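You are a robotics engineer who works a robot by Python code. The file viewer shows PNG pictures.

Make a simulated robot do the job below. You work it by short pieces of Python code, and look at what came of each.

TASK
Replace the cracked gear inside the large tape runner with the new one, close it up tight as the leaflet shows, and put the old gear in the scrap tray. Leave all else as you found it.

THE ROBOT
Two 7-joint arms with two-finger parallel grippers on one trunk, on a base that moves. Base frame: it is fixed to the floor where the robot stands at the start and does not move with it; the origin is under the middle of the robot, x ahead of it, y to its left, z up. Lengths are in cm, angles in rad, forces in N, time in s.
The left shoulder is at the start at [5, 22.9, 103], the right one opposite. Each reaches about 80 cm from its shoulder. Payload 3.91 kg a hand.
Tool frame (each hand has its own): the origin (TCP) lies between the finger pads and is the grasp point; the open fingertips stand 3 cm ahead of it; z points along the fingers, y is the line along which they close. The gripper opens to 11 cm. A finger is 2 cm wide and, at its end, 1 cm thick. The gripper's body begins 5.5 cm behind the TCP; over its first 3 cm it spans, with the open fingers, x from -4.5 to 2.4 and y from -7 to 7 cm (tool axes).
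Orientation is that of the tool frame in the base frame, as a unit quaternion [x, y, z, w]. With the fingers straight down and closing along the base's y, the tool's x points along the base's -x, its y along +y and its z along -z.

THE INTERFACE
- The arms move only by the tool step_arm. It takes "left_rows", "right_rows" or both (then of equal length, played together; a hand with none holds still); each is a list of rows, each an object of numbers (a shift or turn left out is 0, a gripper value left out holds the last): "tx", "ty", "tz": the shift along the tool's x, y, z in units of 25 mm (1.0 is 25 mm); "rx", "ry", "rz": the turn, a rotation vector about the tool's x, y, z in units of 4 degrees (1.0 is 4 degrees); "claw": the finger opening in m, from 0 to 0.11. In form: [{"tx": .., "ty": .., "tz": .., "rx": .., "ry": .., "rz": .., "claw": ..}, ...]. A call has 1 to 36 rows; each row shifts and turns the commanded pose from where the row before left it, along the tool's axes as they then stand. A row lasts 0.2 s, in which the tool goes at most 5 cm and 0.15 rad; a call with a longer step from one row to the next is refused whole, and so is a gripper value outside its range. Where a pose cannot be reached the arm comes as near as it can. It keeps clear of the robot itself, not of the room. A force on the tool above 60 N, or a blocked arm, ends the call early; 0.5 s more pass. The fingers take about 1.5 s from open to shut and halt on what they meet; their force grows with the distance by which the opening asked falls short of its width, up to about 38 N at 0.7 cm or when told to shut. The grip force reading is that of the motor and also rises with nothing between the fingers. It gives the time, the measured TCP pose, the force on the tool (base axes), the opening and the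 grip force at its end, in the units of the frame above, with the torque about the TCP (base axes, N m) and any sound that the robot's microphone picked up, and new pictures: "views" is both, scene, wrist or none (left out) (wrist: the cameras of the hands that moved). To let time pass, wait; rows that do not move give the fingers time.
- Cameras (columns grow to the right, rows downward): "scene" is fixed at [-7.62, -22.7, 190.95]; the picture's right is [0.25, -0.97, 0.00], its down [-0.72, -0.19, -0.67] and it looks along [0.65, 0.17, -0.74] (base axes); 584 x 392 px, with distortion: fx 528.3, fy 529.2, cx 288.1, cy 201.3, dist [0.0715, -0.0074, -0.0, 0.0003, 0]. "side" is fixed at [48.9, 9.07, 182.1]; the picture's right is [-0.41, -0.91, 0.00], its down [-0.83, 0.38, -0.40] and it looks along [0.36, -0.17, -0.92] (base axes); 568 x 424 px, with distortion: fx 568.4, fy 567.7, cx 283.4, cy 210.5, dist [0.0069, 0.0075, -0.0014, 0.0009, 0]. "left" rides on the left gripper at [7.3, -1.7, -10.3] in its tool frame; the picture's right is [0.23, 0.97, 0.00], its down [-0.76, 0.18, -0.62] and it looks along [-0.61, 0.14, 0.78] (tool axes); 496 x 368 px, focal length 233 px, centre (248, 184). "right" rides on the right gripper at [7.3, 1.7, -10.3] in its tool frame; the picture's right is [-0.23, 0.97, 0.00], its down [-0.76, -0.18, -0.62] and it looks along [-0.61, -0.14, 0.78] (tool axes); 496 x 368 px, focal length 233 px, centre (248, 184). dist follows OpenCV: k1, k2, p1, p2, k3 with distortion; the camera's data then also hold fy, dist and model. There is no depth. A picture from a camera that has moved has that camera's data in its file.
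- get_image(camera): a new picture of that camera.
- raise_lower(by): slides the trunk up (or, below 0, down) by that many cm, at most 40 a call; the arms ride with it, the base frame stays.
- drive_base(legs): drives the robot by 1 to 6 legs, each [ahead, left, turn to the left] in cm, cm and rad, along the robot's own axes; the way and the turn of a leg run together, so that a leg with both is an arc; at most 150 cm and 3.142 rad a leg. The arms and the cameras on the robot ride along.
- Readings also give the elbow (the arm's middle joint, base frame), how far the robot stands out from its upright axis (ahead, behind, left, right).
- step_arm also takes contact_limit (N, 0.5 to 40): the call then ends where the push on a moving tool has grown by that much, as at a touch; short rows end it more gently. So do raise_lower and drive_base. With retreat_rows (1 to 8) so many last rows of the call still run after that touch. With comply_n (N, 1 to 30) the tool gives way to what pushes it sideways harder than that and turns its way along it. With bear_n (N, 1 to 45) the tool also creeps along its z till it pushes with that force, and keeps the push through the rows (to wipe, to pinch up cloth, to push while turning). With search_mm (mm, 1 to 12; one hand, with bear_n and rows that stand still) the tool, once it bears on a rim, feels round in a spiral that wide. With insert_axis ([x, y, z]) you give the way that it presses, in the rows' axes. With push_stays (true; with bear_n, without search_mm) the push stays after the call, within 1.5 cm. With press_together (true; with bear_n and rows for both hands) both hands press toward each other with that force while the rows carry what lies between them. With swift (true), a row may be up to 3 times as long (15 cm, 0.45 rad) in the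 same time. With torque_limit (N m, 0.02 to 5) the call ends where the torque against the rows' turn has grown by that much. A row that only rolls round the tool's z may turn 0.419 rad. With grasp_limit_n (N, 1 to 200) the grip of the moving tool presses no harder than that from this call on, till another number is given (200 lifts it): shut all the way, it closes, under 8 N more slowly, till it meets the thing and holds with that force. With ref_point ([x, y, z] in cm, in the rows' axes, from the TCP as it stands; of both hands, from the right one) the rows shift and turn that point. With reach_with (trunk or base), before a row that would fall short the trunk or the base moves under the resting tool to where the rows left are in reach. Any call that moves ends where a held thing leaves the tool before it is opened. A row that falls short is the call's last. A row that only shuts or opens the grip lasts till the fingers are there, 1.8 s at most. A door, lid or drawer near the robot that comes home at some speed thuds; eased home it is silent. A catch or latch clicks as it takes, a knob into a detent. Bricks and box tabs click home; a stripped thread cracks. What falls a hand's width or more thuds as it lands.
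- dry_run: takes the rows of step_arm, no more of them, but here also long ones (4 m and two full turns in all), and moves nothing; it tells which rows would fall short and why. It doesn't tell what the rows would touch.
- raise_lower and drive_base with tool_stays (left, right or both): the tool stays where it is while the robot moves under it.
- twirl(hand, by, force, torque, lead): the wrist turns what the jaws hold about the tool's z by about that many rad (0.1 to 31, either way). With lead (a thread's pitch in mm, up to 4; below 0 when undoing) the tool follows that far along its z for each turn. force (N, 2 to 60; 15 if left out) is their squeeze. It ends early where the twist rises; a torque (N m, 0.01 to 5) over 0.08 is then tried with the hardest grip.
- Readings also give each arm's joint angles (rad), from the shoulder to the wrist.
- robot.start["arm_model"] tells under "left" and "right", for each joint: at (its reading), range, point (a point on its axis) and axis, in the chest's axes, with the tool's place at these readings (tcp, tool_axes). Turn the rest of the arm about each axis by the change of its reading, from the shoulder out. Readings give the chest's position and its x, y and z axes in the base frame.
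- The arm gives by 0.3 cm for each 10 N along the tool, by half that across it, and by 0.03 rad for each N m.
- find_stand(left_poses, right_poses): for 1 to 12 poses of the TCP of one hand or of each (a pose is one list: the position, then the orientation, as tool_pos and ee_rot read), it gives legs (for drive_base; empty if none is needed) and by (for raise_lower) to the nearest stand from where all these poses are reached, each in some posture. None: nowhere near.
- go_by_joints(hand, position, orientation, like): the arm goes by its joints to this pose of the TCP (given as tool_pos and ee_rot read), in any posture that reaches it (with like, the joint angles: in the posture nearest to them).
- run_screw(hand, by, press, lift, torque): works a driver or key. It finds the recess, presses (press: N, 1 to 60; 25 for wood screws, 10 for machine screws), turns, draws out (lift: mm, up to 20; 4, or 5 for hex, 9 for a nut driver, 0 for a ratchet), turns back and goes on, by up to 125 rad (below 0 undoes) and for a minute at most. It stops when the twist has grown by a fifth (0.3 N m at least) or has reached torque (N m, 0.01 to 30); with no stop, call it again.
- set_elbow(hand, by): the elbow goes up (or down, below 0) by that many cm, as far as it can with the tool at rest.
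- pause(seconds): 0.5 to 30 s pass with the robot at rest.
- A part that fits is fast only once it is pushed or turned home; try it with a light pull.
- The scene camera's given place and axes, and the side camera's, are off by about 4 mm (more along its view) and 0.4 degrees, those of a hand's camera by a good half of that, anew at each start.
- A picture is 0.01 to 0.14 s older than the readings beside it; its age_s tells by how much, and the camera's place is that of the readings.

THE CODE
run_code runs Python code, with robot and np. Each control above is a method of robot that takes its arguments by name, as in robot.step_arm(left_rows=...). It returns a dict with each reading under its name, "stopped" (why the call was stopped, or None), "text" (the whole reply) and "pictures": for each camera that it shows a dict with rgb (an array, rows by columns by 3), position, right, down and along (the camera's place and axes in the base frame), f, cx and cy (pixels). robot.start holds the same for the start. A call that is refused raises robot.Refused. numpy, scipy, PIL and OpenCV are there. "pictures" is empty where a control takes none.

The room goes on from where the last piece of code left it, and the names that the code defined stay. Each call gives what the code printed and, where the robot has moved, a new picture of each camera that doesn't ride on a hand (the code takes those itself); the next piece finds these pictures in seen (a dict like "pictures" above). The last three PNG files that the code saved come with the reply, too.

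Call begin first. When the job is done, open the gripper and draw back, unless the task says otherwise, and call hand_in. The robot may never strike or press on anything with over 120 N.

Request:
begin()

```text
The code runs in /workdir/runs/start0.
t: 0.0
left_tool_pos: [38.87, 15.01, 104.87]
left_ee_rot: [0.0, 1.0, 0.0, 0.0]
left_force: [-0.4, -0.1, -0.3]
left_torque: [-0.01, 0.01, 0.02]
left_width: 11.02
left_grasp_force: 0.1
left_joint angles: [1.834, 0.658, -1.206, 1.826, -1.204, 2.011, -1.85]
left_elbow: [29.57, 40.5, 110.52]
right_tool_pos: [44.54, -22.47, 105.75]
right_ee_rot: [0.0, 1.0, 0.001, 0.0]
right_force: [0.1, 0.5, 0.6]
right_torque: [-0.02, 0.0, 0.0]
right_width: 11.0
right_grasp_force: 0.0
right_joint angles: [1.92, 0.766, -1.353, 1.609, -1.278, 2.011, -2.206]
right_elbow: [27.25, -43.33, 111.38]
trunk travel left (down, up): [-25.0, 25.3]
robot x, y, heading: [-0.1, 0.1, -0.002]
stands out: [49.4, 29.5, 47.2, 49.8]
chest position: [-0.09, 0.02, 103.01]
chest axes: [[1.0, 0.0, 0.0], [0.0, 1.0, 0.0], [0.0, 0.0, 1.0]]
at 0 s; pictures: scene, side
```

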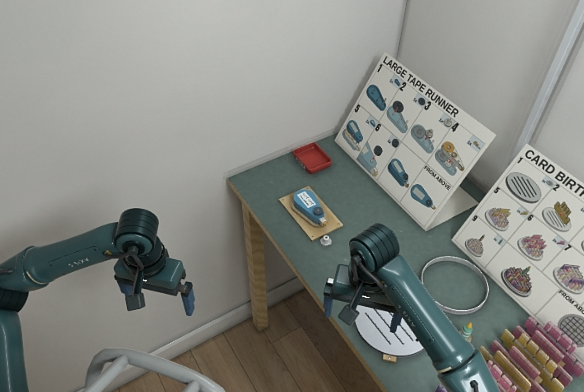

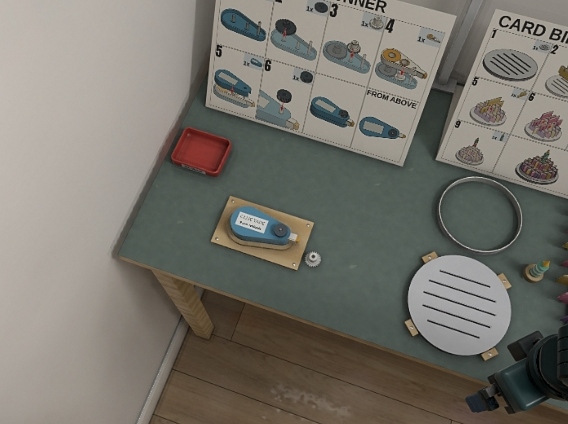

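```python
import numpy as np, cv2
from PIL import Image
print(robot.start.keys())
for k,v in robot.start.items():
    if k not in('pictures','text'): print(k,v)
for k,p in robot.start['pictures'].items():
    print(k,{a:b for a,b in p.items() if a!='rgb'})
def save(rgb,name,box=None,s=3):
    im=Image.fromarray(np.asarray(rgb).astype(np.uint8))
    if box: im=im.crop(box)
    im=im.resize((int(im.width*s),int(im.height*s)),Image.LANCZOS)
    im.save(name)
P=robot.start['pictures']
save(P['scene']['rgb'],'a.png',(320,40,510,240),5)
save(P['side']['rgb'],'b.png',(190,0,470,180),4)
save(P['side']['rgb'],'c.png',(160,110,360,290),5)
```

```text
dict_keys(['stopped', 'text', 't', 'left_tool_pos', 'left_ee_rot', 'left_force', 'left_torque', 'left_width', 'left_grasp_force', 'left_joint angles', 'left_elbow', 'right_tool_pos', 'right_ee_rot', 'right_force', 'right_torque', 'right_width', 'right_grasp_force', 'right_joint angles', 'right_elbow', 'trunk travel left (down, up)', 'robot x, y, heading', 'stands out', 'chest position', 'chest axes', 'pictures', 'arm_model'])
stopped None
t 0.0
left_tool_pos [38.87, 15.01, 104.87]
left_ee_rot [0.0, 1.0, 0.0, 0.0]
left_force [-0.4, -0.1, -0.3]
left_torque [-0.01, 0.01, 0.02]
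left_width 11.02
left_grasp_force 0.1
left_joint angles [1.834, 0.658, -1.206, 1.826, -1.204, 2.011, -1.85]
left_elbow [29.57, 40.5, 110.52]
right_tool_pos [44.54, -22.47, 105.75]
right_ee_rot [0.0, 1.0, 0.001, 0.0]
right_force [0.1, 0.5, 0.6]
right_torque [-0.02, 0.0, 0.0]
right_width 11.0
right_grasp_force 0.0
right_joint angles [1.92, 0.766, -1.353, 1.609, -1.278, 2.011, -2.206]
right_elbow [27.25, -43.33, 111.38]
trunk travel left (down, up) [-25.0, 25.3]
robot x, y, heading [-0.1, 0.1, -0.002]
stands out [49.4, 29.5, 47.2, 49.8]
chest position [-0.09, 0.02, 103.01]
chest axes [[1.0, 0.0, 0.0], [0.0, 1.0, 0.0], [0.0, 0.0, 1.0]]
arm_model {'left': {'at': [1.83469, 0.65816, -1.20602, 1.82614, -1.20428, 2.00992, -1.85075], 'range': [[-1.15192, 2.96706], [-0.40143, 2.56563], [-2.56563, 2.56563], [0.03491, 2.51327], [-2.86234, 2.86234], [-2.00713, 2.00713], [-3.00197, 3.00197]], 'point': [[5.0, 16.46, 0.0], [5.0, 22.9, 0.0], [12.1, 28.59, 1.92], [29.59, 40.38, 7.38], [33.71, 32.84, 12.11], [38.83, 15.1, 20.79], [38.83, 15.1, 15.29]], 'axis': [[0.0, -1.0, 0.0], [-0.2608, 0.0, 0.9654], [-0.7638, -0.6116, -0.2063], [0.4543, -0.2822, -0.845], [-0.2508, 0.8696, -0.4253], [0.9609, 0.277, -0.0001], [0.0001, 0.0001, 1.0]], 'slides': [False, False, False, False, False, False, False], 'tcp': [38.82, 15.1, 1.79], 'tool_axes': [[-1.0, -0.0006, 0.0001], [-0.0006, 1.0, -0.0001], [-0.0001, -0.0001, -1.0]]}, 'right': {'at': [1.91969, 0.76707, -1.35298, 1.60902, -1.27758, 2.00992, -2.20522], 'range': [[-1.15192, 2.96706], [-0.40143, 2.56563], [-2.56563, 2.56563], [0.03491, 2.51327], [-2.86234, 2.86234], [-2.00713, 2.00713], [-3.00197, 3.00197]], 'point': [[5.0, -16.46, 0.0], [5.0, -22.9, 0.0], [11.29, -29.35, 2.29], [27.1, -43.01, 8.5], [33.65, -37.34, 13.1], [44.59, -22.47, 21.77], [44.6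, -22.47, 16.27]], 'axis': [[0.0, -1.0, 0.0], [0.3418, 0.0, -0.9398], [0.6766, -0.694, 0.2461], [-0.4747, -0.1556, 0.8663], [0.5366, 0.729, 0.425], [-0.8051, 0.5931, -0.0009], [0.0005, -0.0007, -1.0]], 'slides': [False, False, False, False, False, False, False], 'tcp': [44.61, -22.48, 2.77], 'tool_axes': [[-1.0, 0.0004, -0.0005], [0.0004, 1.0, -0.0007], [0.0005, -0.0007, -1.0]]}}
scene {'position': array([ -7.62, -22.7 , 190.95]), 'right': array([ 0.2509, -0.968 ,  0.    ]), 'down': array([-0.7151, -0.1853, -0.674 ]), 'along': array([ 0.6524,  0.1691, -0.7388]), 'f': 528.3, 'cx': 288.1, 'cy': 201.3, 'fy': 529.2, 'dist': array([ 0.0715, -0.0074, -0.    ,  0.0003,  0.    ]), 'model': 'radial', 'age_s': 0.09}
right {'position': array([ 37.35, -20.68, 116.17]), 'right': array([ 0.2273,  0.9738, -0.0021]), 'down': array([ 0.7621, -0.1766,  0.6229]), 'along': array([ 0.6063, -0.1432, -0.7823]), 'f': 233.2, 'cx': 248.0, 'cy': 184.0, 'age_s': 0.106}
left {'position': array([ 31.6 ,  13.36, 115.09]), 'right': array([-2.285e-01,  9.735e-01, -5.000e-04]), 'down': array([0.7613, 0.1791, 0.6233]), 'along': array([ 0.6068,  0.142 , -0.782 ]), 'f': 233.2, 'cx': 248.0, 'cy': 184.0, 'age_s': 0.096}
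side {'position': array([ 48.9 ,   9.07, 182.1 ]), 'right': array([-0.4139, -0.9103,  0.    ]), 'down': array([-0.8348,  0.3796, -0.3987]), 'along': array([ 0.3629, -0.165 , -0.9171]), 'f': 568.4, 'cx': 283.4, 'cy': 210.5, 'fy': 567.7, 'dist': array([ 0.0069,  0.0075, -0.0014,  0.0009,  0.    ]), 'model': 'radial', 'age_s': 0.079}
at 0 s; pictures: a.png, b.png, c.png
```

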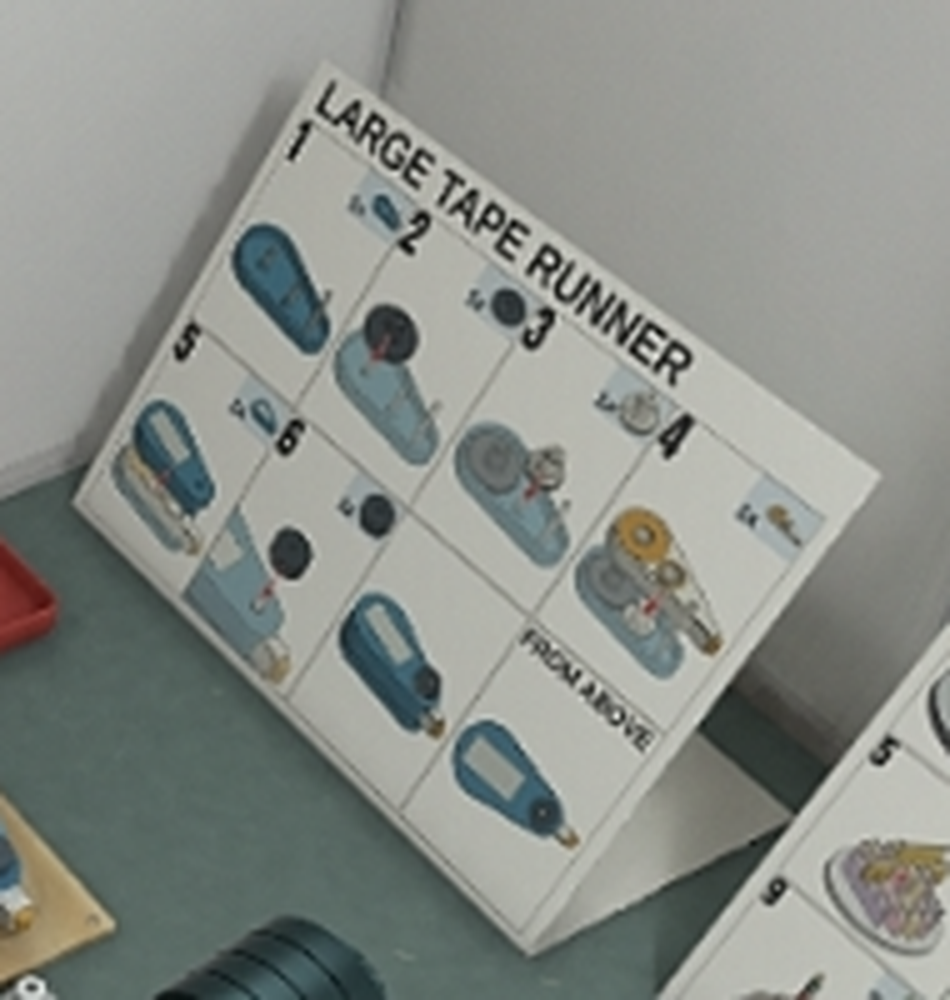

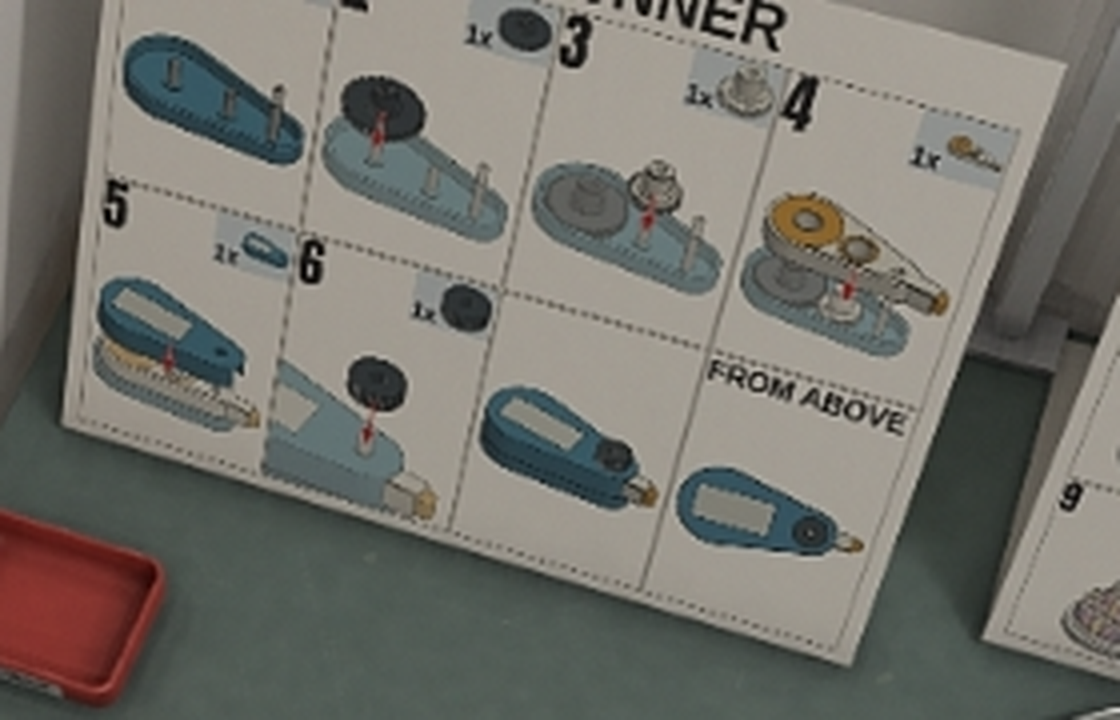

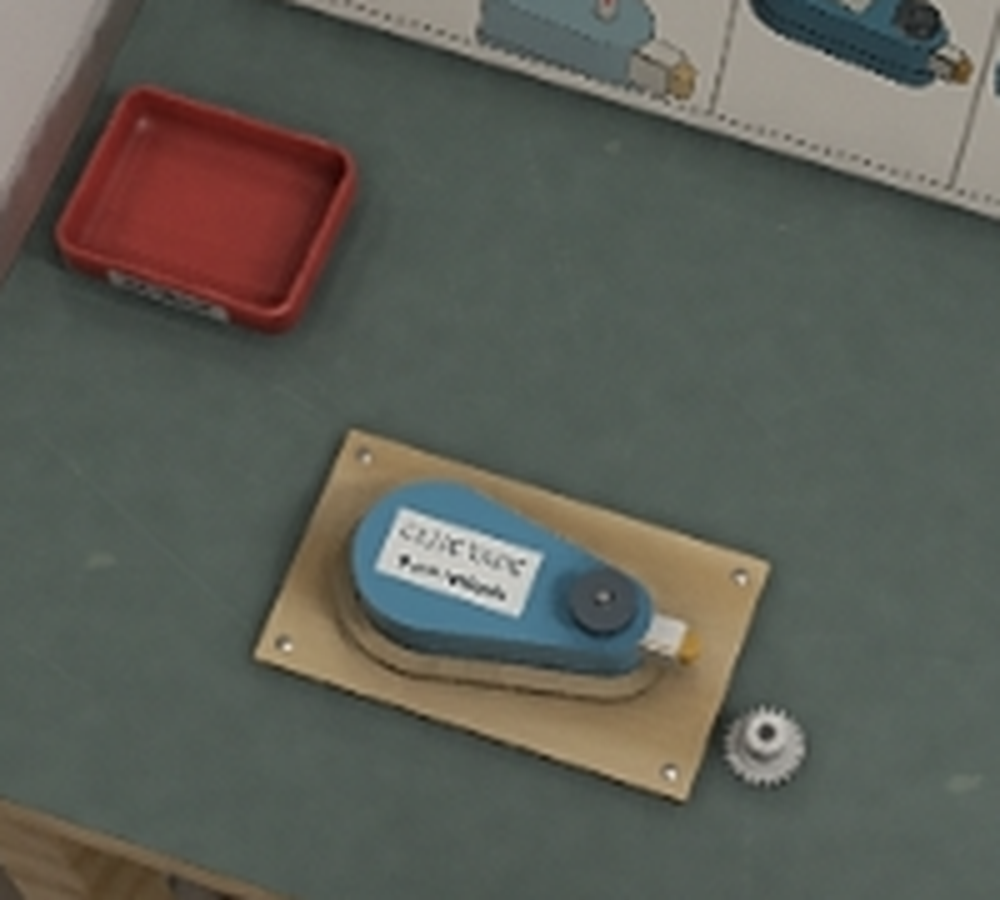

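```python
from scipy.spatial.transform import Rotation as R
np.set_printoptions(precision=3,suppress=True,linewidth=150)
def ray(p,u,v):
    f=p['f']; fy=p.get('fy',f)
    if 'dist' in p and p['dist'] is not None:
        K=np.array([[f,0,p['cx']],[0,fy,p['cy']],[0,0,1.]])
        x,y=cv2.undistortPoints(np.array([[[u,v]]],float),K,np.array(p['dist'],float))[0,0]
    else:
        x=(u-p['cx'])/f; y=(v-p['cy'])/fy
    d=x*np.array(p['right'])+y*np.array(p['down'])+np.array(p['along'])
    return np.array(p['position'],float), d/np.linalg.norm(d)
def onz(p,u,v,z):
    o,d=ray(p,u,v); return o+d*(z-o[2])/d[2]
def tri(*obs):
    A=np.zeros((3,3));b=np.zeros(3);rs=[]
    for p,u,v in obs:
        o,d=ray(p,u,v);M=np.eye(3)-np.outer(d,d);A+=M;b+=M@o;rs.append((o,M))
    X=np.linalg.solve(A,b)
    return X,[round(float(np.linalg.norm(M@(X-o))),3) for o,M in rs]
def proj(p,X):
    X=np.atleast_2d(np.array(X,float))-np.array(p['position'])
    c=np.stack([X@p['right'],X@p['down'],X@p['along']],1)
    x=c[:,0]/c[:,2];y=c[:,1]/c[:,2]
    if 'dist' in p and p['dist'] is not None:
        k1,k2,p1,p2,k3=p['dist'];r2=x*x+y*y;g=1+k1*r2+k2*r2**2+k3*r2**3
        x,y=x*g+2*p1*x*y+p2*(r2+2*x*x),y*g+p1*(r2+2*y*y)+2*p2*x*y
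    return np.stack([x*p['f']+p['cx'],y*p.get('fy',p['f'])+p['cy']],1)
save(P['scene']['rgb'],'a.png',(260,130,360,260),8)
sc,sd=P['scene'],P['side']
print('table corner',tri((sc,227,179),(sd,116,258)))
print('gear',tri((sc,326,240),(sd,313,258)))
print('nut',tri((sc,317,211),(sd,280.5,230)))
print('tray',tri((sc,312,157),(sd,201,151)))
```

```text
table corner (array([93.69 , 22.874, 80.365]), [0.748, 0.748])
gear (array([ 77.856, -10.406,  81.584]), [0.426, 0.426])
nut (array([84.143, -6.561, 85.112]), [0.326, 0.326])
tray (array([107.869,   0.263,  81.592]), [0.54, 0.54])
at 0 s; pictures: a.png
```

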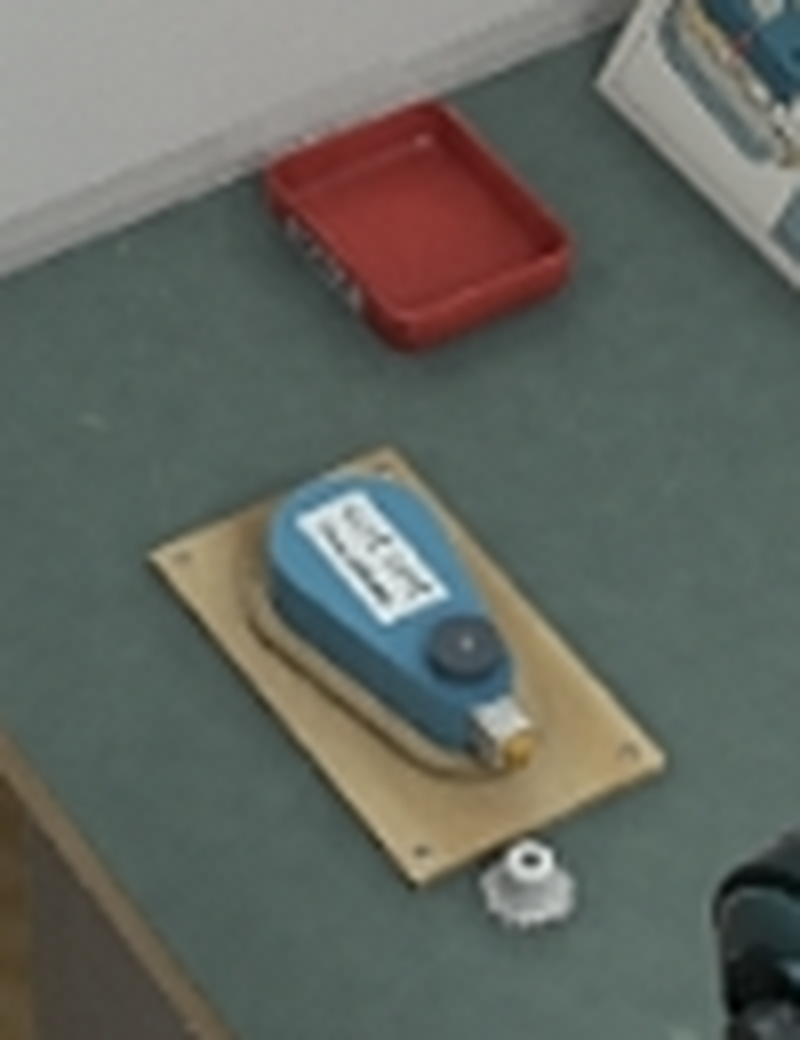

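```python
z=80.2
for n,(u,v) in dict(corner=(116,258),edge1=(300,317),edge2=(440,369),leftedge=(200,97),plate1=(230,196),plate2=(313.5,222.5),plate3=(297.5,270),plate4=(211,241),leaf1=(206,106),leaf2=(403,166),tray=(201,151),ring=(480,215),disc=(459,304),card=(436,160)).items():
    print(n,onz(sd,u,v,z))
for n,(u,v) in dict(corner=(227,179),edge1=(300,281),edge2=(378,388),leftedge=(335,134),leaf1=(335,140),leaf2=(426,231)).items():
    print(n,onz(sc,u,v,z))
for n,(u,v) in dict(wall1=(128,391),wall2=(245,320),wall3=(300,288),leg=(261,331)).items():
    print(n,onz(sc,u,v,0))
for n,(u,v) in dict(wall1=(150,423),wall2=(190,327),leg=(205,338)).items():
    print(n,onz(sd,u,v,0))
save(P['scene']['rgb'],'a.png',None,2)
save(P['left']['rgb'],'b.png',None,2)
save(P['right']['rgb'],'c.png',None,2)
```

```text
corner [93.377 23.542 80.2  ]
edge1 [68.844 -3.29  80.2  ]
edge2 [ 50.485 -21.594  80.2  ]
leftedge [120.726  -3.984  80.2  ]
plate1 [96.439 -0.948 80.2  ]
plate2 [ 84.499 -13.52   80.2  ]
plate3 [77.073 -6.634 80.2  ]
plate4 [89.154  5.965 80.2  ]
leaf1 [118.068  -4.321  80.2  ]
leaf2 [ 88.149 -35.331  80.2  ]
tray [108.309   0.595  80.2  ]
ring [ 72.512 -43.657  80.2  ]
disc [ 59.032 -30.674  80.2  ]
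card [ 86.578 -42.09   80.2  ]
corner [94.258 22.313 80.2  ]
edge1 [64.952 -6.95  80.2  ]
edge2 [ 42.977 -29.354  80.2  ]
leftedge [122.149  -4.585  80.2  ]
leaf1 [119.301  -5.147  80.2  ]
leaf2 [ 89.036 -35.909  80.2  ]
wall1 [55.878 54.076  0.   ]
wall2 [93.771 21.609  0.   ]
wall3 [114.081   3.625   0.   ]
leg [90.699 13.944  0.   ]
wall1 [74.076 41.674  0.   ]
wall2 [96.204 20.491  0.   ]
leg [90.938 17.388  0.   ]
at 0 s; pictures: a.png, b.png, c.png
```

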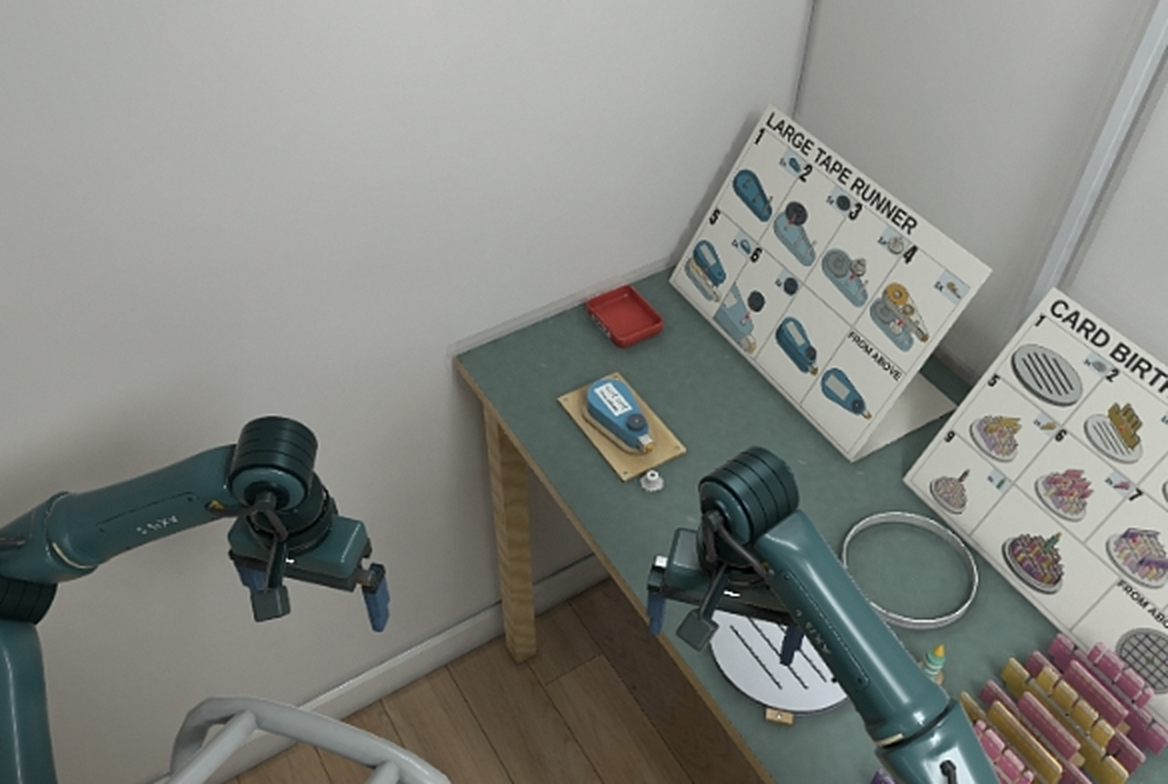

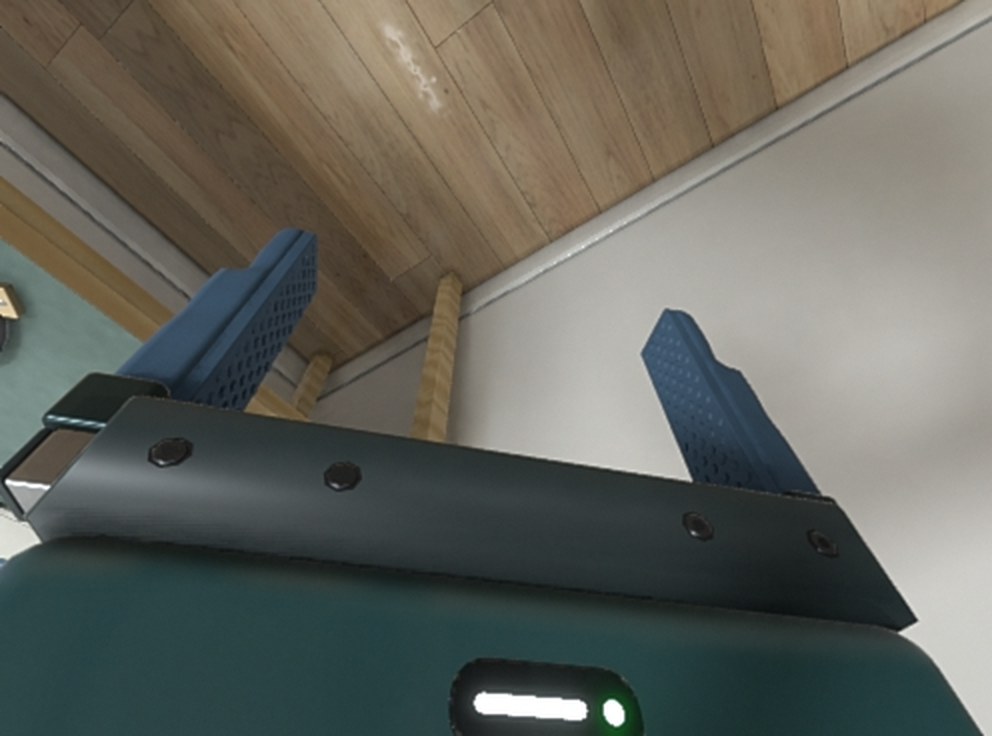

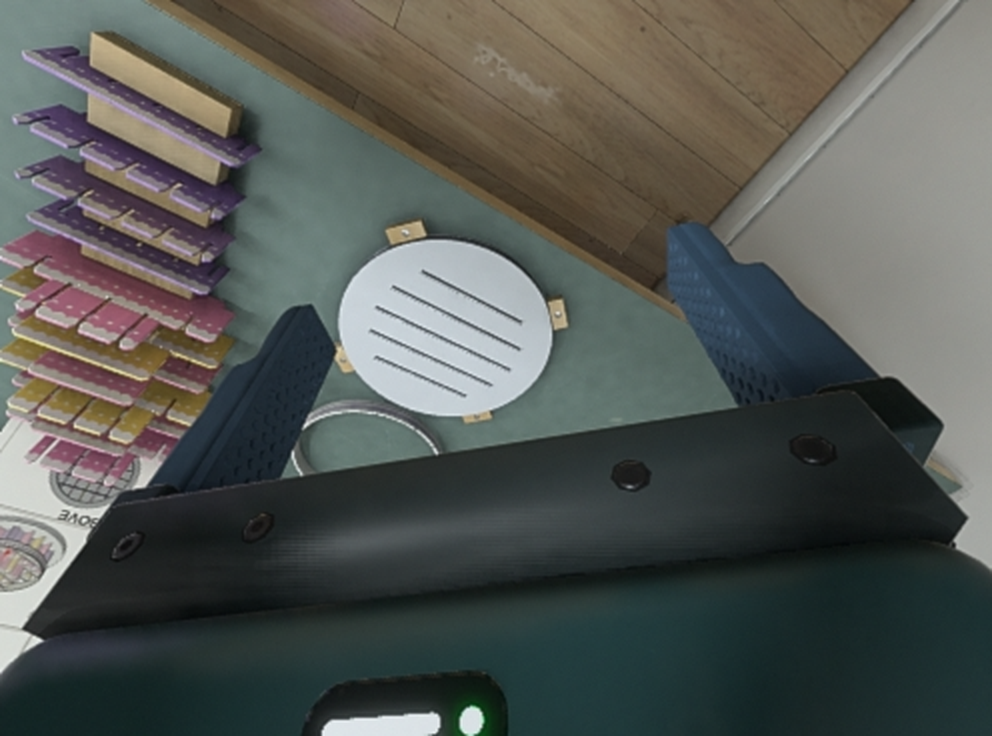

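```python
H0=-0.765
A=np.array([np.cos(H0),np.sin(H0),0]);B=np.array([-np.sin(H0),np.cos(H0),0]);Z=np.array([0,0,1.])
MT=np.stack([A,B,Z],1)  # table->base
def T(X): return np.array(X,float)@MT
def W(x): return MT@np.array(x,float)
r=robot.drive_base(legs=[[0,0,H0]])
print(r['text'])
r=robot.drive_base(legs=[[15,22,0]])
print(r['text'])
```

```text
t: 2.5
left_tool_pos: [38.4, -16.16, 104.76]
left_ee_rot: [0.374, 0.927, 0.001, 0.0]
left_force: [-0.5, -1.1, -0.3]
left_torque: [0.01, 0.04, 0.0]
left_width: 11.02
left_grasp_force: 0.2
left_joint angles: [1.834, 0.658, -1.206, 1.826, -1.204, 2.011, -1.85]
left_elbow: [49.14, 8.31, 110.39]
right_tool_pos: [16.43, -47.09, 105.8]
right_ee_rot: [0.375, 0.927, 0.0, 0.0]
right_force: [0.0, -0.4, 0.1]
right_torque: [0.01, 0.0, -0.01]
right_width: 11.0
right_grasp_force: 0.1
right_joint angles: [1.92, 0.768, -1.353, 1.609, -1.278, 2.009, -2.206]
right_elbow: [-10.53, -49.85, 111.63]
trunk travel left (down, up): [-25.0, 25.3]
robot x, y, heading: [-0.24, 0.4, -0.769]
stands out: [49.4, 29.5, 47.2, 49.8]
chest position: [-0.08, 0.03, 103.01]
chest axes: [[0.7194, -0.6946, 0.0], [0.6946, 0.7194, -0.0002], [0.0001, 0.0001, 1.0]]
t: 5.0
left_tool_pos: [64.11, -11.05, 104.78]
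left_ee_rot: [0.374, 0.927, 0.001, 0.0]
left_force: [-0.1, -0.2, 1.3]
left_torque: [0.04, -0.02, 0.03]
left_width: 11.02
left_grasp_force: 0.0
left_joint angles: [1.834, 0.658, -1.206, 1.826, -1.204, 2.011, -1.85]
left_elbow: [75.22, 13.31, 110.37]
right_tool_pos: [42.17, -41.89, 105.7]
right_ee_rot: [0.375, 0.927, 0.0, 0.0]
right_force: [-0.5, -0.3, -0.4]
right_torque: [0.02, 0.0, 0.0]
right_width: 11.0
right_grasp_force: 0.1
right_joint angles: [1.92, 0.766, -1.353, 1.609, -1.278, 2.011, -2.206]
right_elbow: [15.37, -44.28, 111.63]
trunk travel left (down, up): [-25.0, 25.3]
robot x, y, heading: [26.0, 5.35, -0.77]
stands out: [49.4, 29.5, 47.2, 49.8]
chest position: [25.7, 5.3, 103.04]
chest axes: [[0.7184, -0.6956, 0.0], [0.6956, 0.7184, 0.0003], [-0.0002, -0.0002, 1.0]]
at 5 s; pictures: scene, side
```

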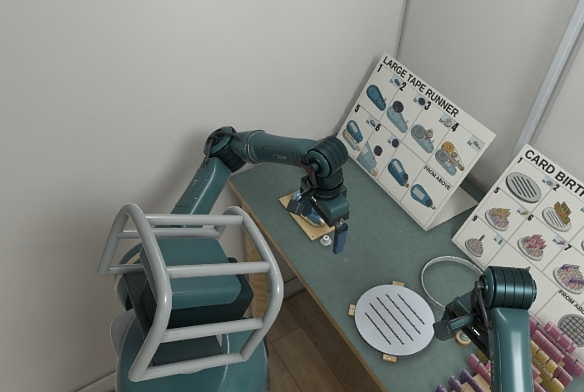

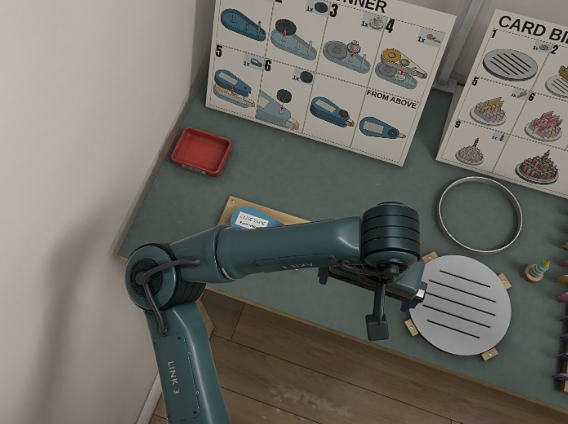

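```python
last=r
def upd(r):
    global last
    last=r
    return r
def pose(h):
    return T(last[h+'_tool_pos']), MT.T@R.from_quat(last[h+'_ee_rot']).as_matrix()
D0=np.diag([-1.,1,-1])
def ori(yaw=0,pitch=0,roll=0):
    # degrees; yaw about table z; pitch>0 swings the fingers forward (to +a, before yaw); roll>0 swings the fingers to +b
    return R.from_euler('z',yaw,degrees=True).as_matrix()@R.from_euler('x',roll,degrees=True).as_matrix()@R.from_euler('y',-pitch,degrees=True).as_matrix()@D0
def mkrows(p0,R0,p1,R1,step=2.0,ang=0.1,claw=None,nmin=1):
    p0=np.array(p0,float);p1=np.array(p1,float)
    rv=R.from_matrix(R0.T@R1).as_rotvec()
    n=int(max(nmin,np.ceil(np.linalg.norm(p1-p0)/step),np.ceil(np.linalg.norm(rv)/ang)))
    rows=[];Rc=R0.copy()
    for i in range(n):
        d=Rc.T@((p1-p0)/n)/2.5;w=np.degrees(rv/n)/4
        row=dict(tx=float(d[0]),ty=float(d[1]),tz=float(d[2]),rx=float(w[0]),ry=float(w[1]),rz=float(w[2]))
        if claw is not None: row['claw']=claw
        rows.append(row);Rc=Rc@R.from_rotvec(rv/n).as_matrix()
    return rows
def status(h,r=None):
    r=r or last
    p,Rm=pose(h)
    yaw=np.degrees(np.arctan2(-Rm[0,1],Rm[1,1]))
    print(h,'t',r['t'],'p',p.round(2),'yaw %.1f'%yaw,'zax',Rm[:,2].round(3),'F',T(r[h+'_force']).round(1),'Tq',T(r[h+'_torque']).round(2),'w',r[h+'_width'],'g',r[h+'_grasp_force'],'elb',T(r[h+'_elbow']).round(0),'stop:',r['stopped'])
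    known=('t:','left_','right_','trunk travel','robot x','stands out','chest ')
    for l in r['text'].split('\n'):
        if l and not l.startswith(known): print('   >>',l)
def move(h,p=None,Rm=None,d=None,step=2.0,ang=0.1,claw=None,quiet=False,hold=0,**kw):
    p0,R0=pose(h)
    if p is None: p=p0+(np.array(d,float) if d is not None else 0)
    if Rm is None: Rm=R0
    rows=mkrows(p0,R0,p,Rm,step,ang,claw)+[{'tx':0}]*hold
    while rows:
        r=upd(robot.step_arm(**{h+'_rows':rows[:36]},**kw));rows=rows[36:]
        if r['stopped']: break
    if not quiet: status(h)
    return r
def dry(h,p,Rm):
    p0,R0=pose(h)
    r=robot.dry_run(**{h+'_rows':mkrows(p0,R0,p,Rm,4,0.14)[:36]});print(r['text'])
def grip(h,w,**kw):
    r=upd(robot.step_arm(**{h+'_rows':[{'claw':w}]},**kw));status(h);return r
def pic(c):
    r=robot.get_image(camera=c);p=r['pictures'][c]
    q=dict(p)
    for k in('position','right','down','along'): q[k]=T(p[k])
    return q
def tf(p):
    q=dict(p)
    for k in('position','right','down','along'): q[k]=T(p[k])
    return q
sc,sd=tf(P['scene']),tf(P['side'])
print('leaf top right',tri((sc,496,134.5),(sd,456,16)))
print('leaf bot right',tri((sc,426,231),(sd,403,166)))
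print('leaf bot left',tri((sc,335,140),(sd,206,106)))
print('nut',tri((sc,318.2,210.3),(sd,280.6,229.5)))
print('gear',tri((sc,326.2,237.5),(sd,313.3,256.6)))
for n,(u,v) in dict(plate1=(230,196),plate2=(313.5,222.5),plate3=(297.5,270),plate4=(211,241),corner=(116,258),edge=(440,369)).items(): print(n,onz(sd,u,v,80.4))
status('left');status('right')
```

```text
leaf top right (array([103.553,  35.625, 107.116]), [0.346, 0.346])
leaf bot right (array([88.261, 35.489, 80.668]), [0.419, 0.419])
leaf bot left (array([88.636, 78.47 , 80.572]), [0.612, 0.612])
nut (array([65.448, 53.51 , 85.215]), [0.466, 0.466])
gear (array([63.299, 46.369, 82.705]), [0.456, 0.456])
plate1 [70.145 66.053 80.4  ]
plate2 [70.238 48.749 80.4  ]
plate3 [60.132 48.574 80.4  ]
plate4 [60.122 65.995 80.4  ]
corner [51.013 81.569 80.4  ]
edge [51.33  19.427 80.4  ]
left t 5.0 p [ 53.9   36.43 104.78] yaw -0.1 zax [-0.001  0.002 -1.   ] F [ 0.1 -0.2  1.3] Tq [0.04 0.01 0.03] w 11.02 g 0.0 elb [ 45.  62. 110.] stop: None
right t 5.0 p [ 59.43  -1.01 105.7 ] yaw -0.2 zax [ 0.  0. -1.] F [-0.2 -0.6 -0.4] Tq [0.01 0.01 0.  ] w 11.0 g 0.1 elb [ 42. -21. 112.] stop: None
at 5 s; pictures: none, as the robot has not moved
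```

```python
move('left',[66,50,104],ori(0,10),step=3)
p=pic('left');save(np.rot90(p['rgb'],2),'a.png',None,2.5);v_top0=p
move('left',[82,50,103],ori(0,42),step=3)
p=pic('left');save(np.rot90(p['rgb'],2),'b.png',None,3)
```

```text
left t 7.5 p [ 65.86  49.8  103.88] yaw -0.1 zax [ 0.174 -0.005 -0.985] F [ 0.4 -0.2  0.3] Tq [-0.01  0.02 -0.02] w 11.02 g 0.0 elb [ 40.  67. 112.] stop: None
   >> left joints allow a turn about the tool's z of: [0.524, -5.585]
left t 9.2 p [ 82.27  50.17 103.09] yaw 0.0 zax [ 0.668  0.002 -0.745] F [ 0.6 -0.2  1.1] Tq [0.01 0.01 0.  ] w 11.02 g 0.1 elb [ 44.  64. 110.] stop: None
   >> left joints allow a turn about the tool's z of: [0.349, -5.585]
at 9 s; pictures: scene, side, a.png, b.png
```

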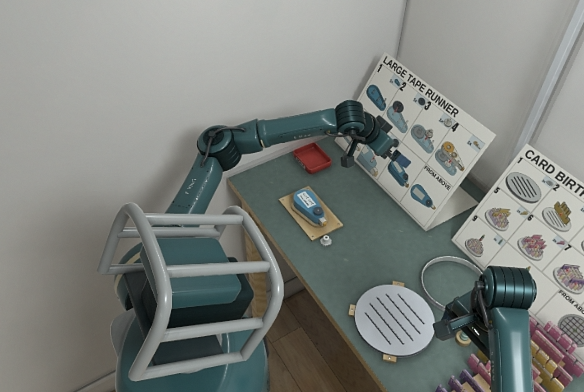

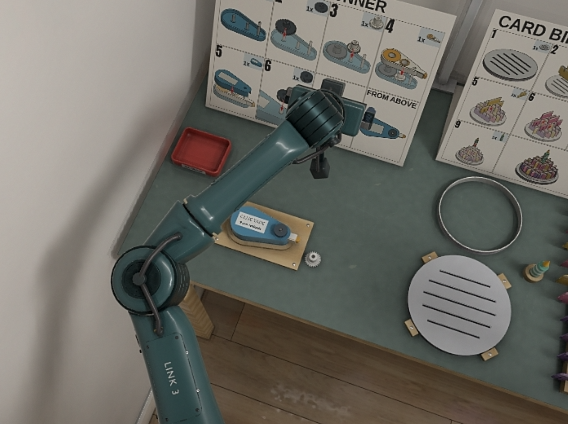

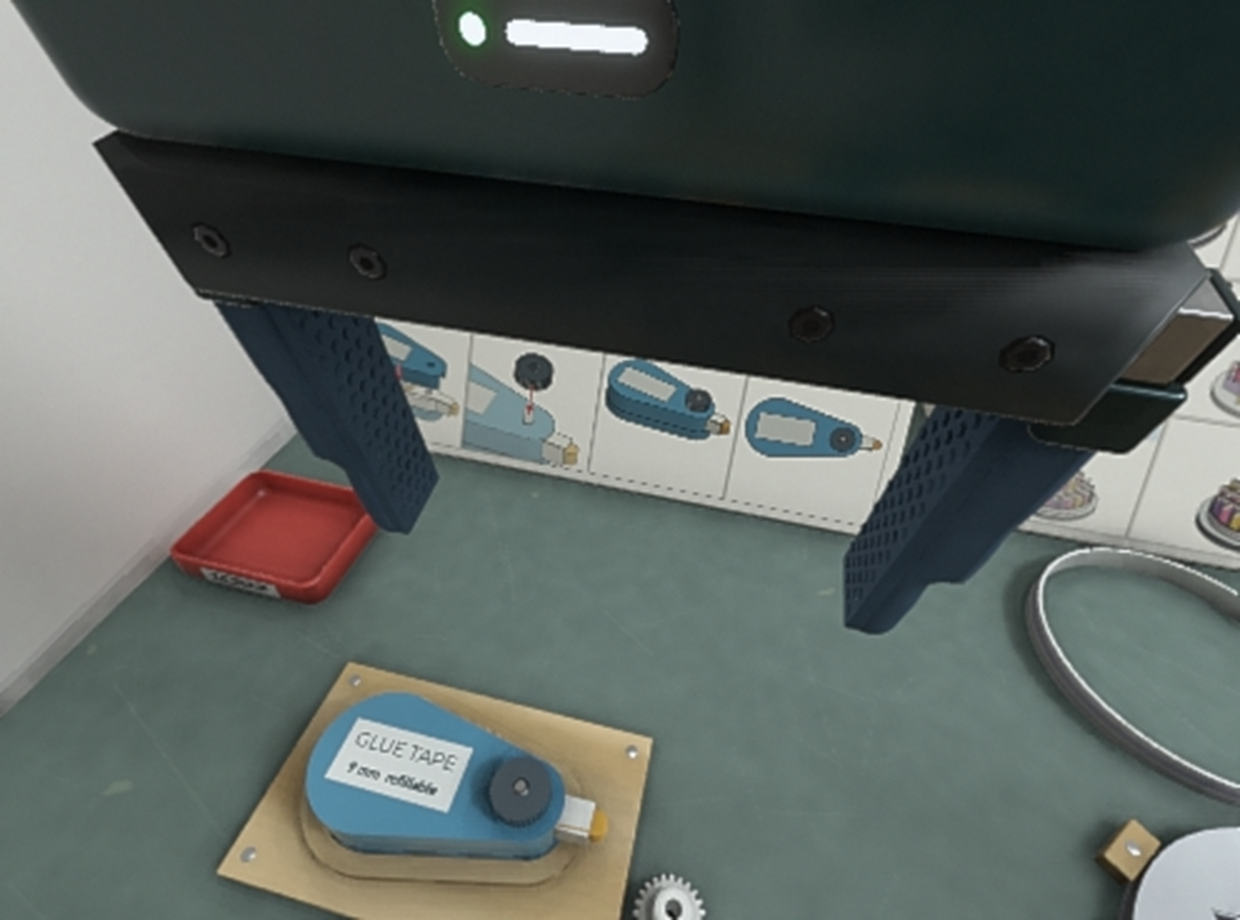

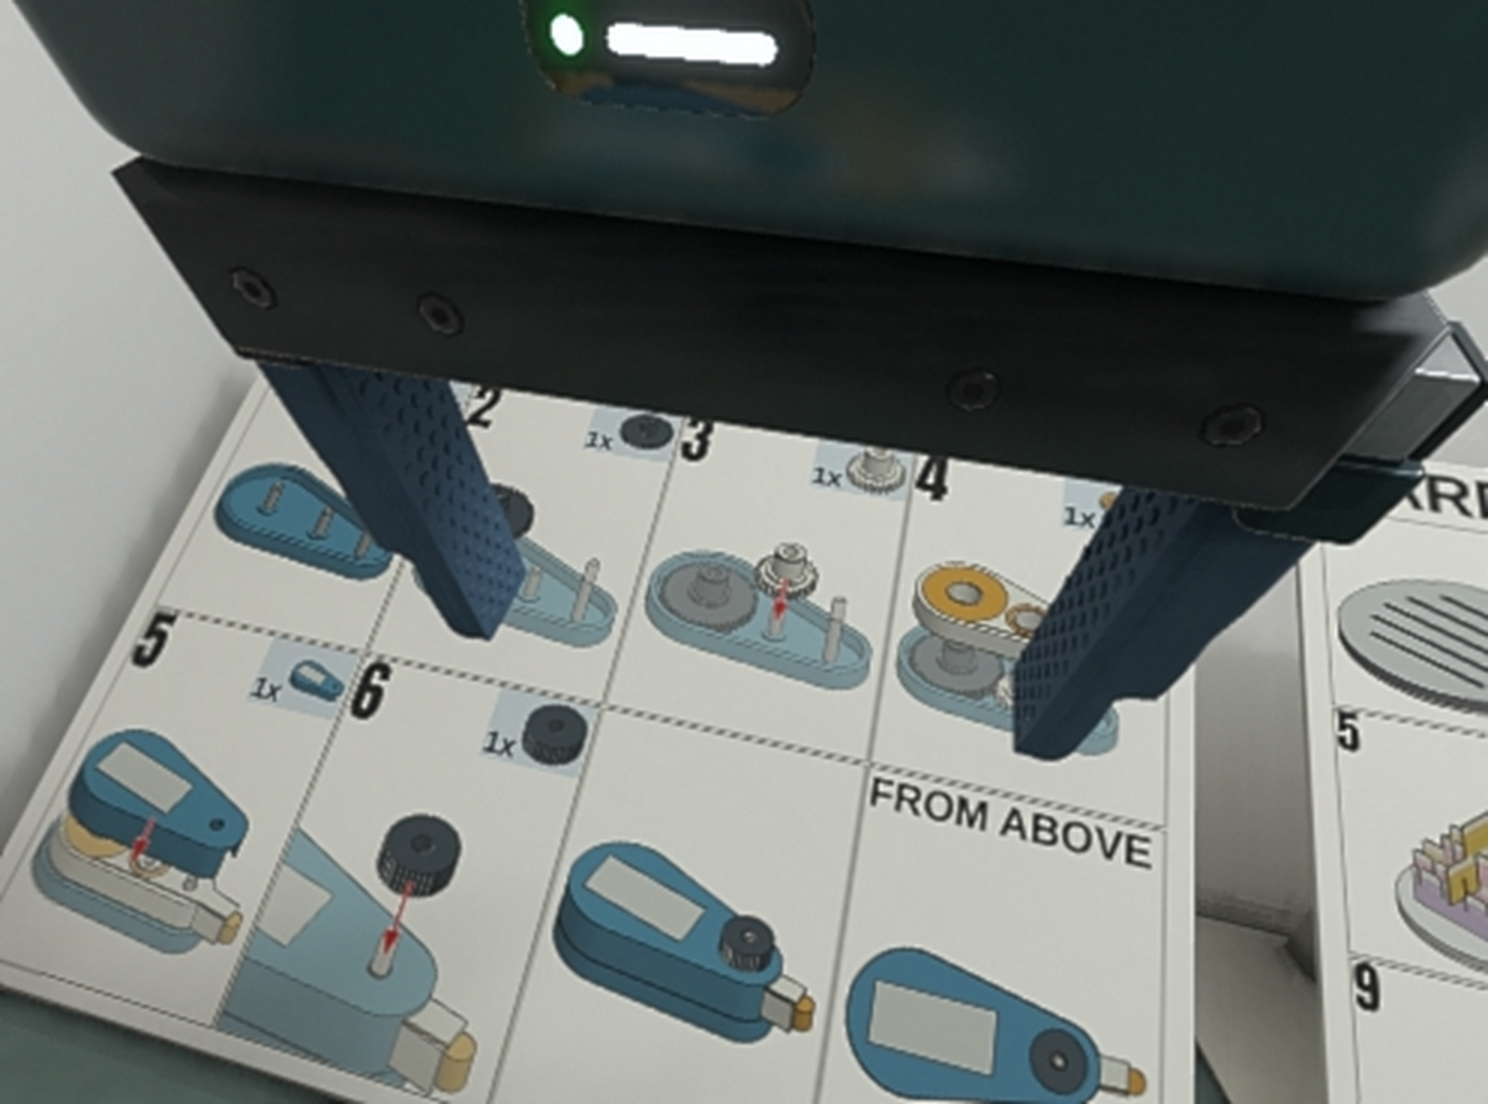

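```python
move('left',[88,42.5,105],ori(0,46),step=3)
p=pic('left');save(np.rot90(p['rgb'],2),'b.png',(80,130,420,368),4)
```

```text
left t 10.5 p [ 88.08  42.47 104.9 ] yaw -0.1 zax [ 0.717 -0.001 -0.697] F [ 0.5 -0.2 -0.2] Tq [-0.01 -0.02 -0.01] w 11.02 g 0.0 elb [ 48.  55. 111.] stop: None
   >> left joints allow a turn about the tool's z of: [0.349, -5.76]
at 11 s; pictures: scene, side, b.png
```

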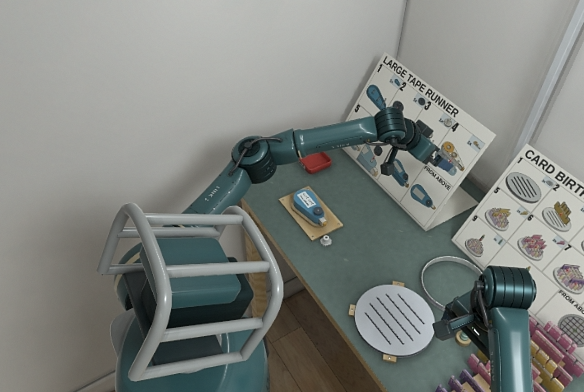

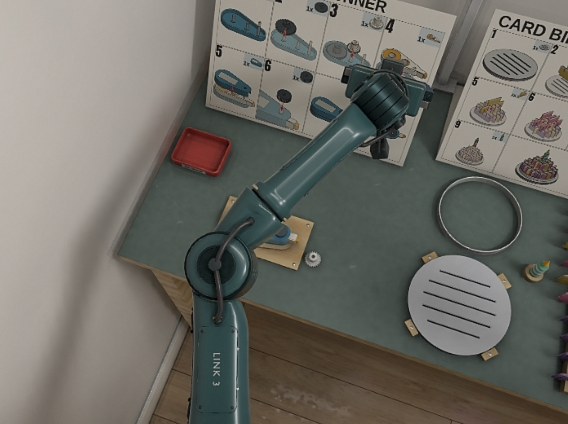

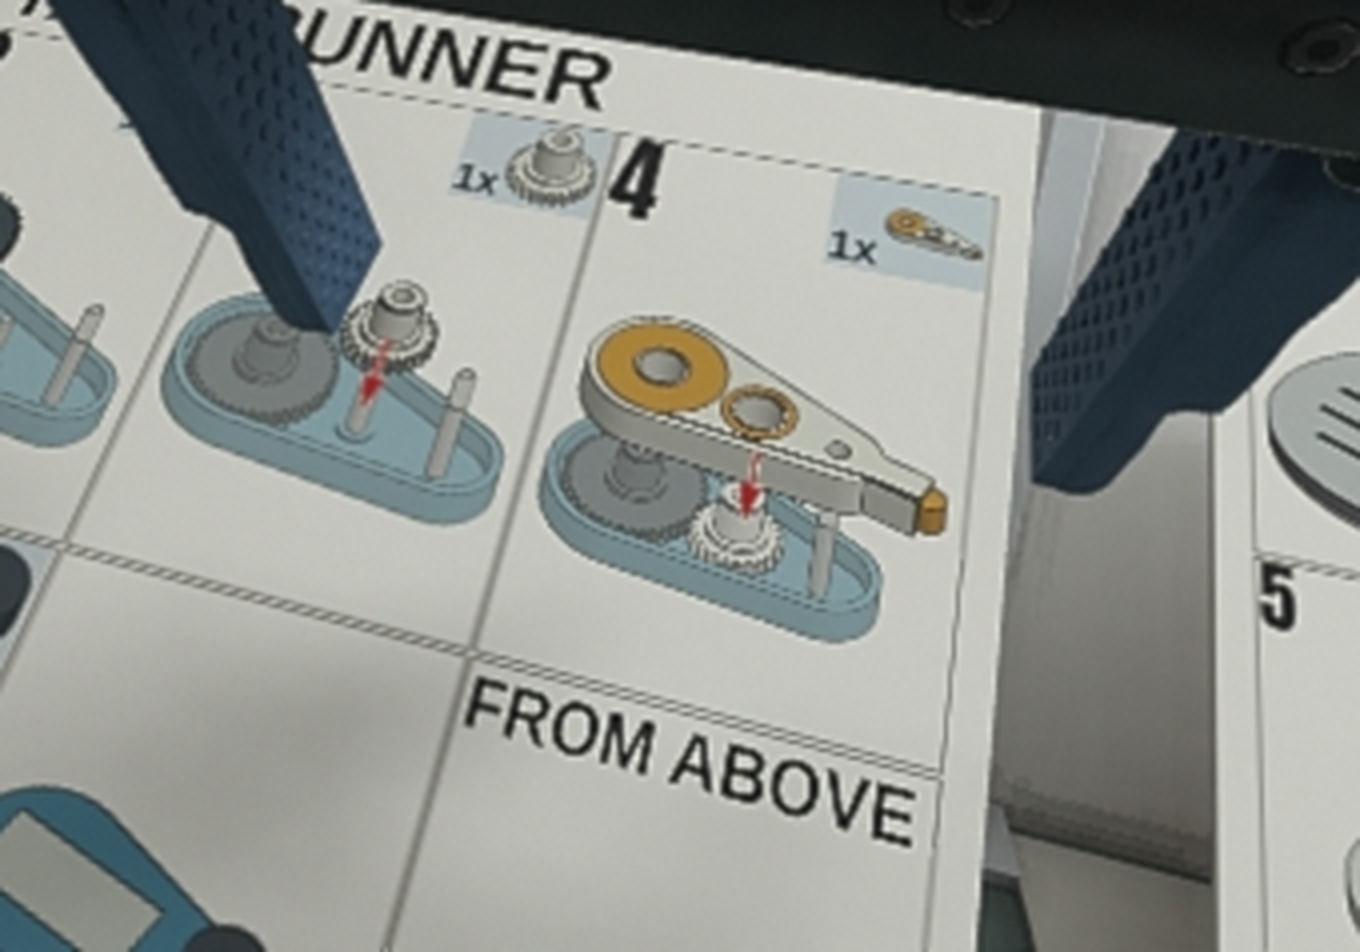

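```python
def pic(c):
    r=robot.get_image(camera=c);p=r['pictures'][c]
    q=tf(p)
    if c in('left','right'):
        q['tp'],q['tR']=pose(c)
    return q
move('left',[68,52,102],ori(0,5),step=3)
move('left',[65.3,53.5,91],ori(0,0),step=2)
V={}
V['y0']=pic('left');save(V['y0']['rgb'],'a.png',(60,0,420,240),4)
move('left',[65.3,53.5,91],ori(90,0),step=2,ang=0.14)
V['y90']=pic('left');save(V['y90']['rgb'],'b.png',(60,0,420,240),4)
move('left',[65.3,53.5,91],ori(179,0),step=2,ang=0.14)
V['y180']=pic('left');save(V['y180']['rgb'],'c.png',(60,0,420,240),4)
```

```text
left t 12.7 p [ 67.91  52.   102.19] yaw -0.0 zax [ 0.092 -0.004 -0.996] F [ 0.4  0.1 -0.6] Tq [-0.04 -0.03 -0.02] w 11.02 g 0.1 elb [ 41.  66. 111.] stop: None
   >> left joints allow a turn about the tool's z of: [0.349, -5.585]
left t 14.3 p [65.38 53.61 90.73] yaw 0.5 zax [-0.002  0.006 -1.   ] F [ 0.4  0.3 -0.4] Tq [ 0.01 -0.01 -0.01] w 11.02 g 0.1 elb [ 39.  68. 107.] stop: None
   >> left joints allow a turn about the tool's z of: [0.349, -5.585]
left t 17.3 p [65.11 53.51 91.03] yaw 89.6 zax [ 0.001 -0.003 -1.   ] F [ 0.4 -0.   0.1] Tq [ 0.01 -0.02  0.04] w 11.02 g 0.1 elb [ 39.  69. 108.] stop: None
   >> left joints allow a turn about the tool's z of: [1.92, -4.014]
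left t 20.0 p [65.3  53.51 91.13] yaw 179.2 zax [ 0.004  0.001 -1.   ] F [-0.9 -0.6  0.6] Tq [-0.01 -0.02 -0.02] w 11.02 g 0.0 elb [ 39.  68. 108.] stop: None
   >> left joints allow a turn about the tool's z of: [3.491, -2.443]
at 20 s; pictures: scene, side, a.png, b.png, c.png
```

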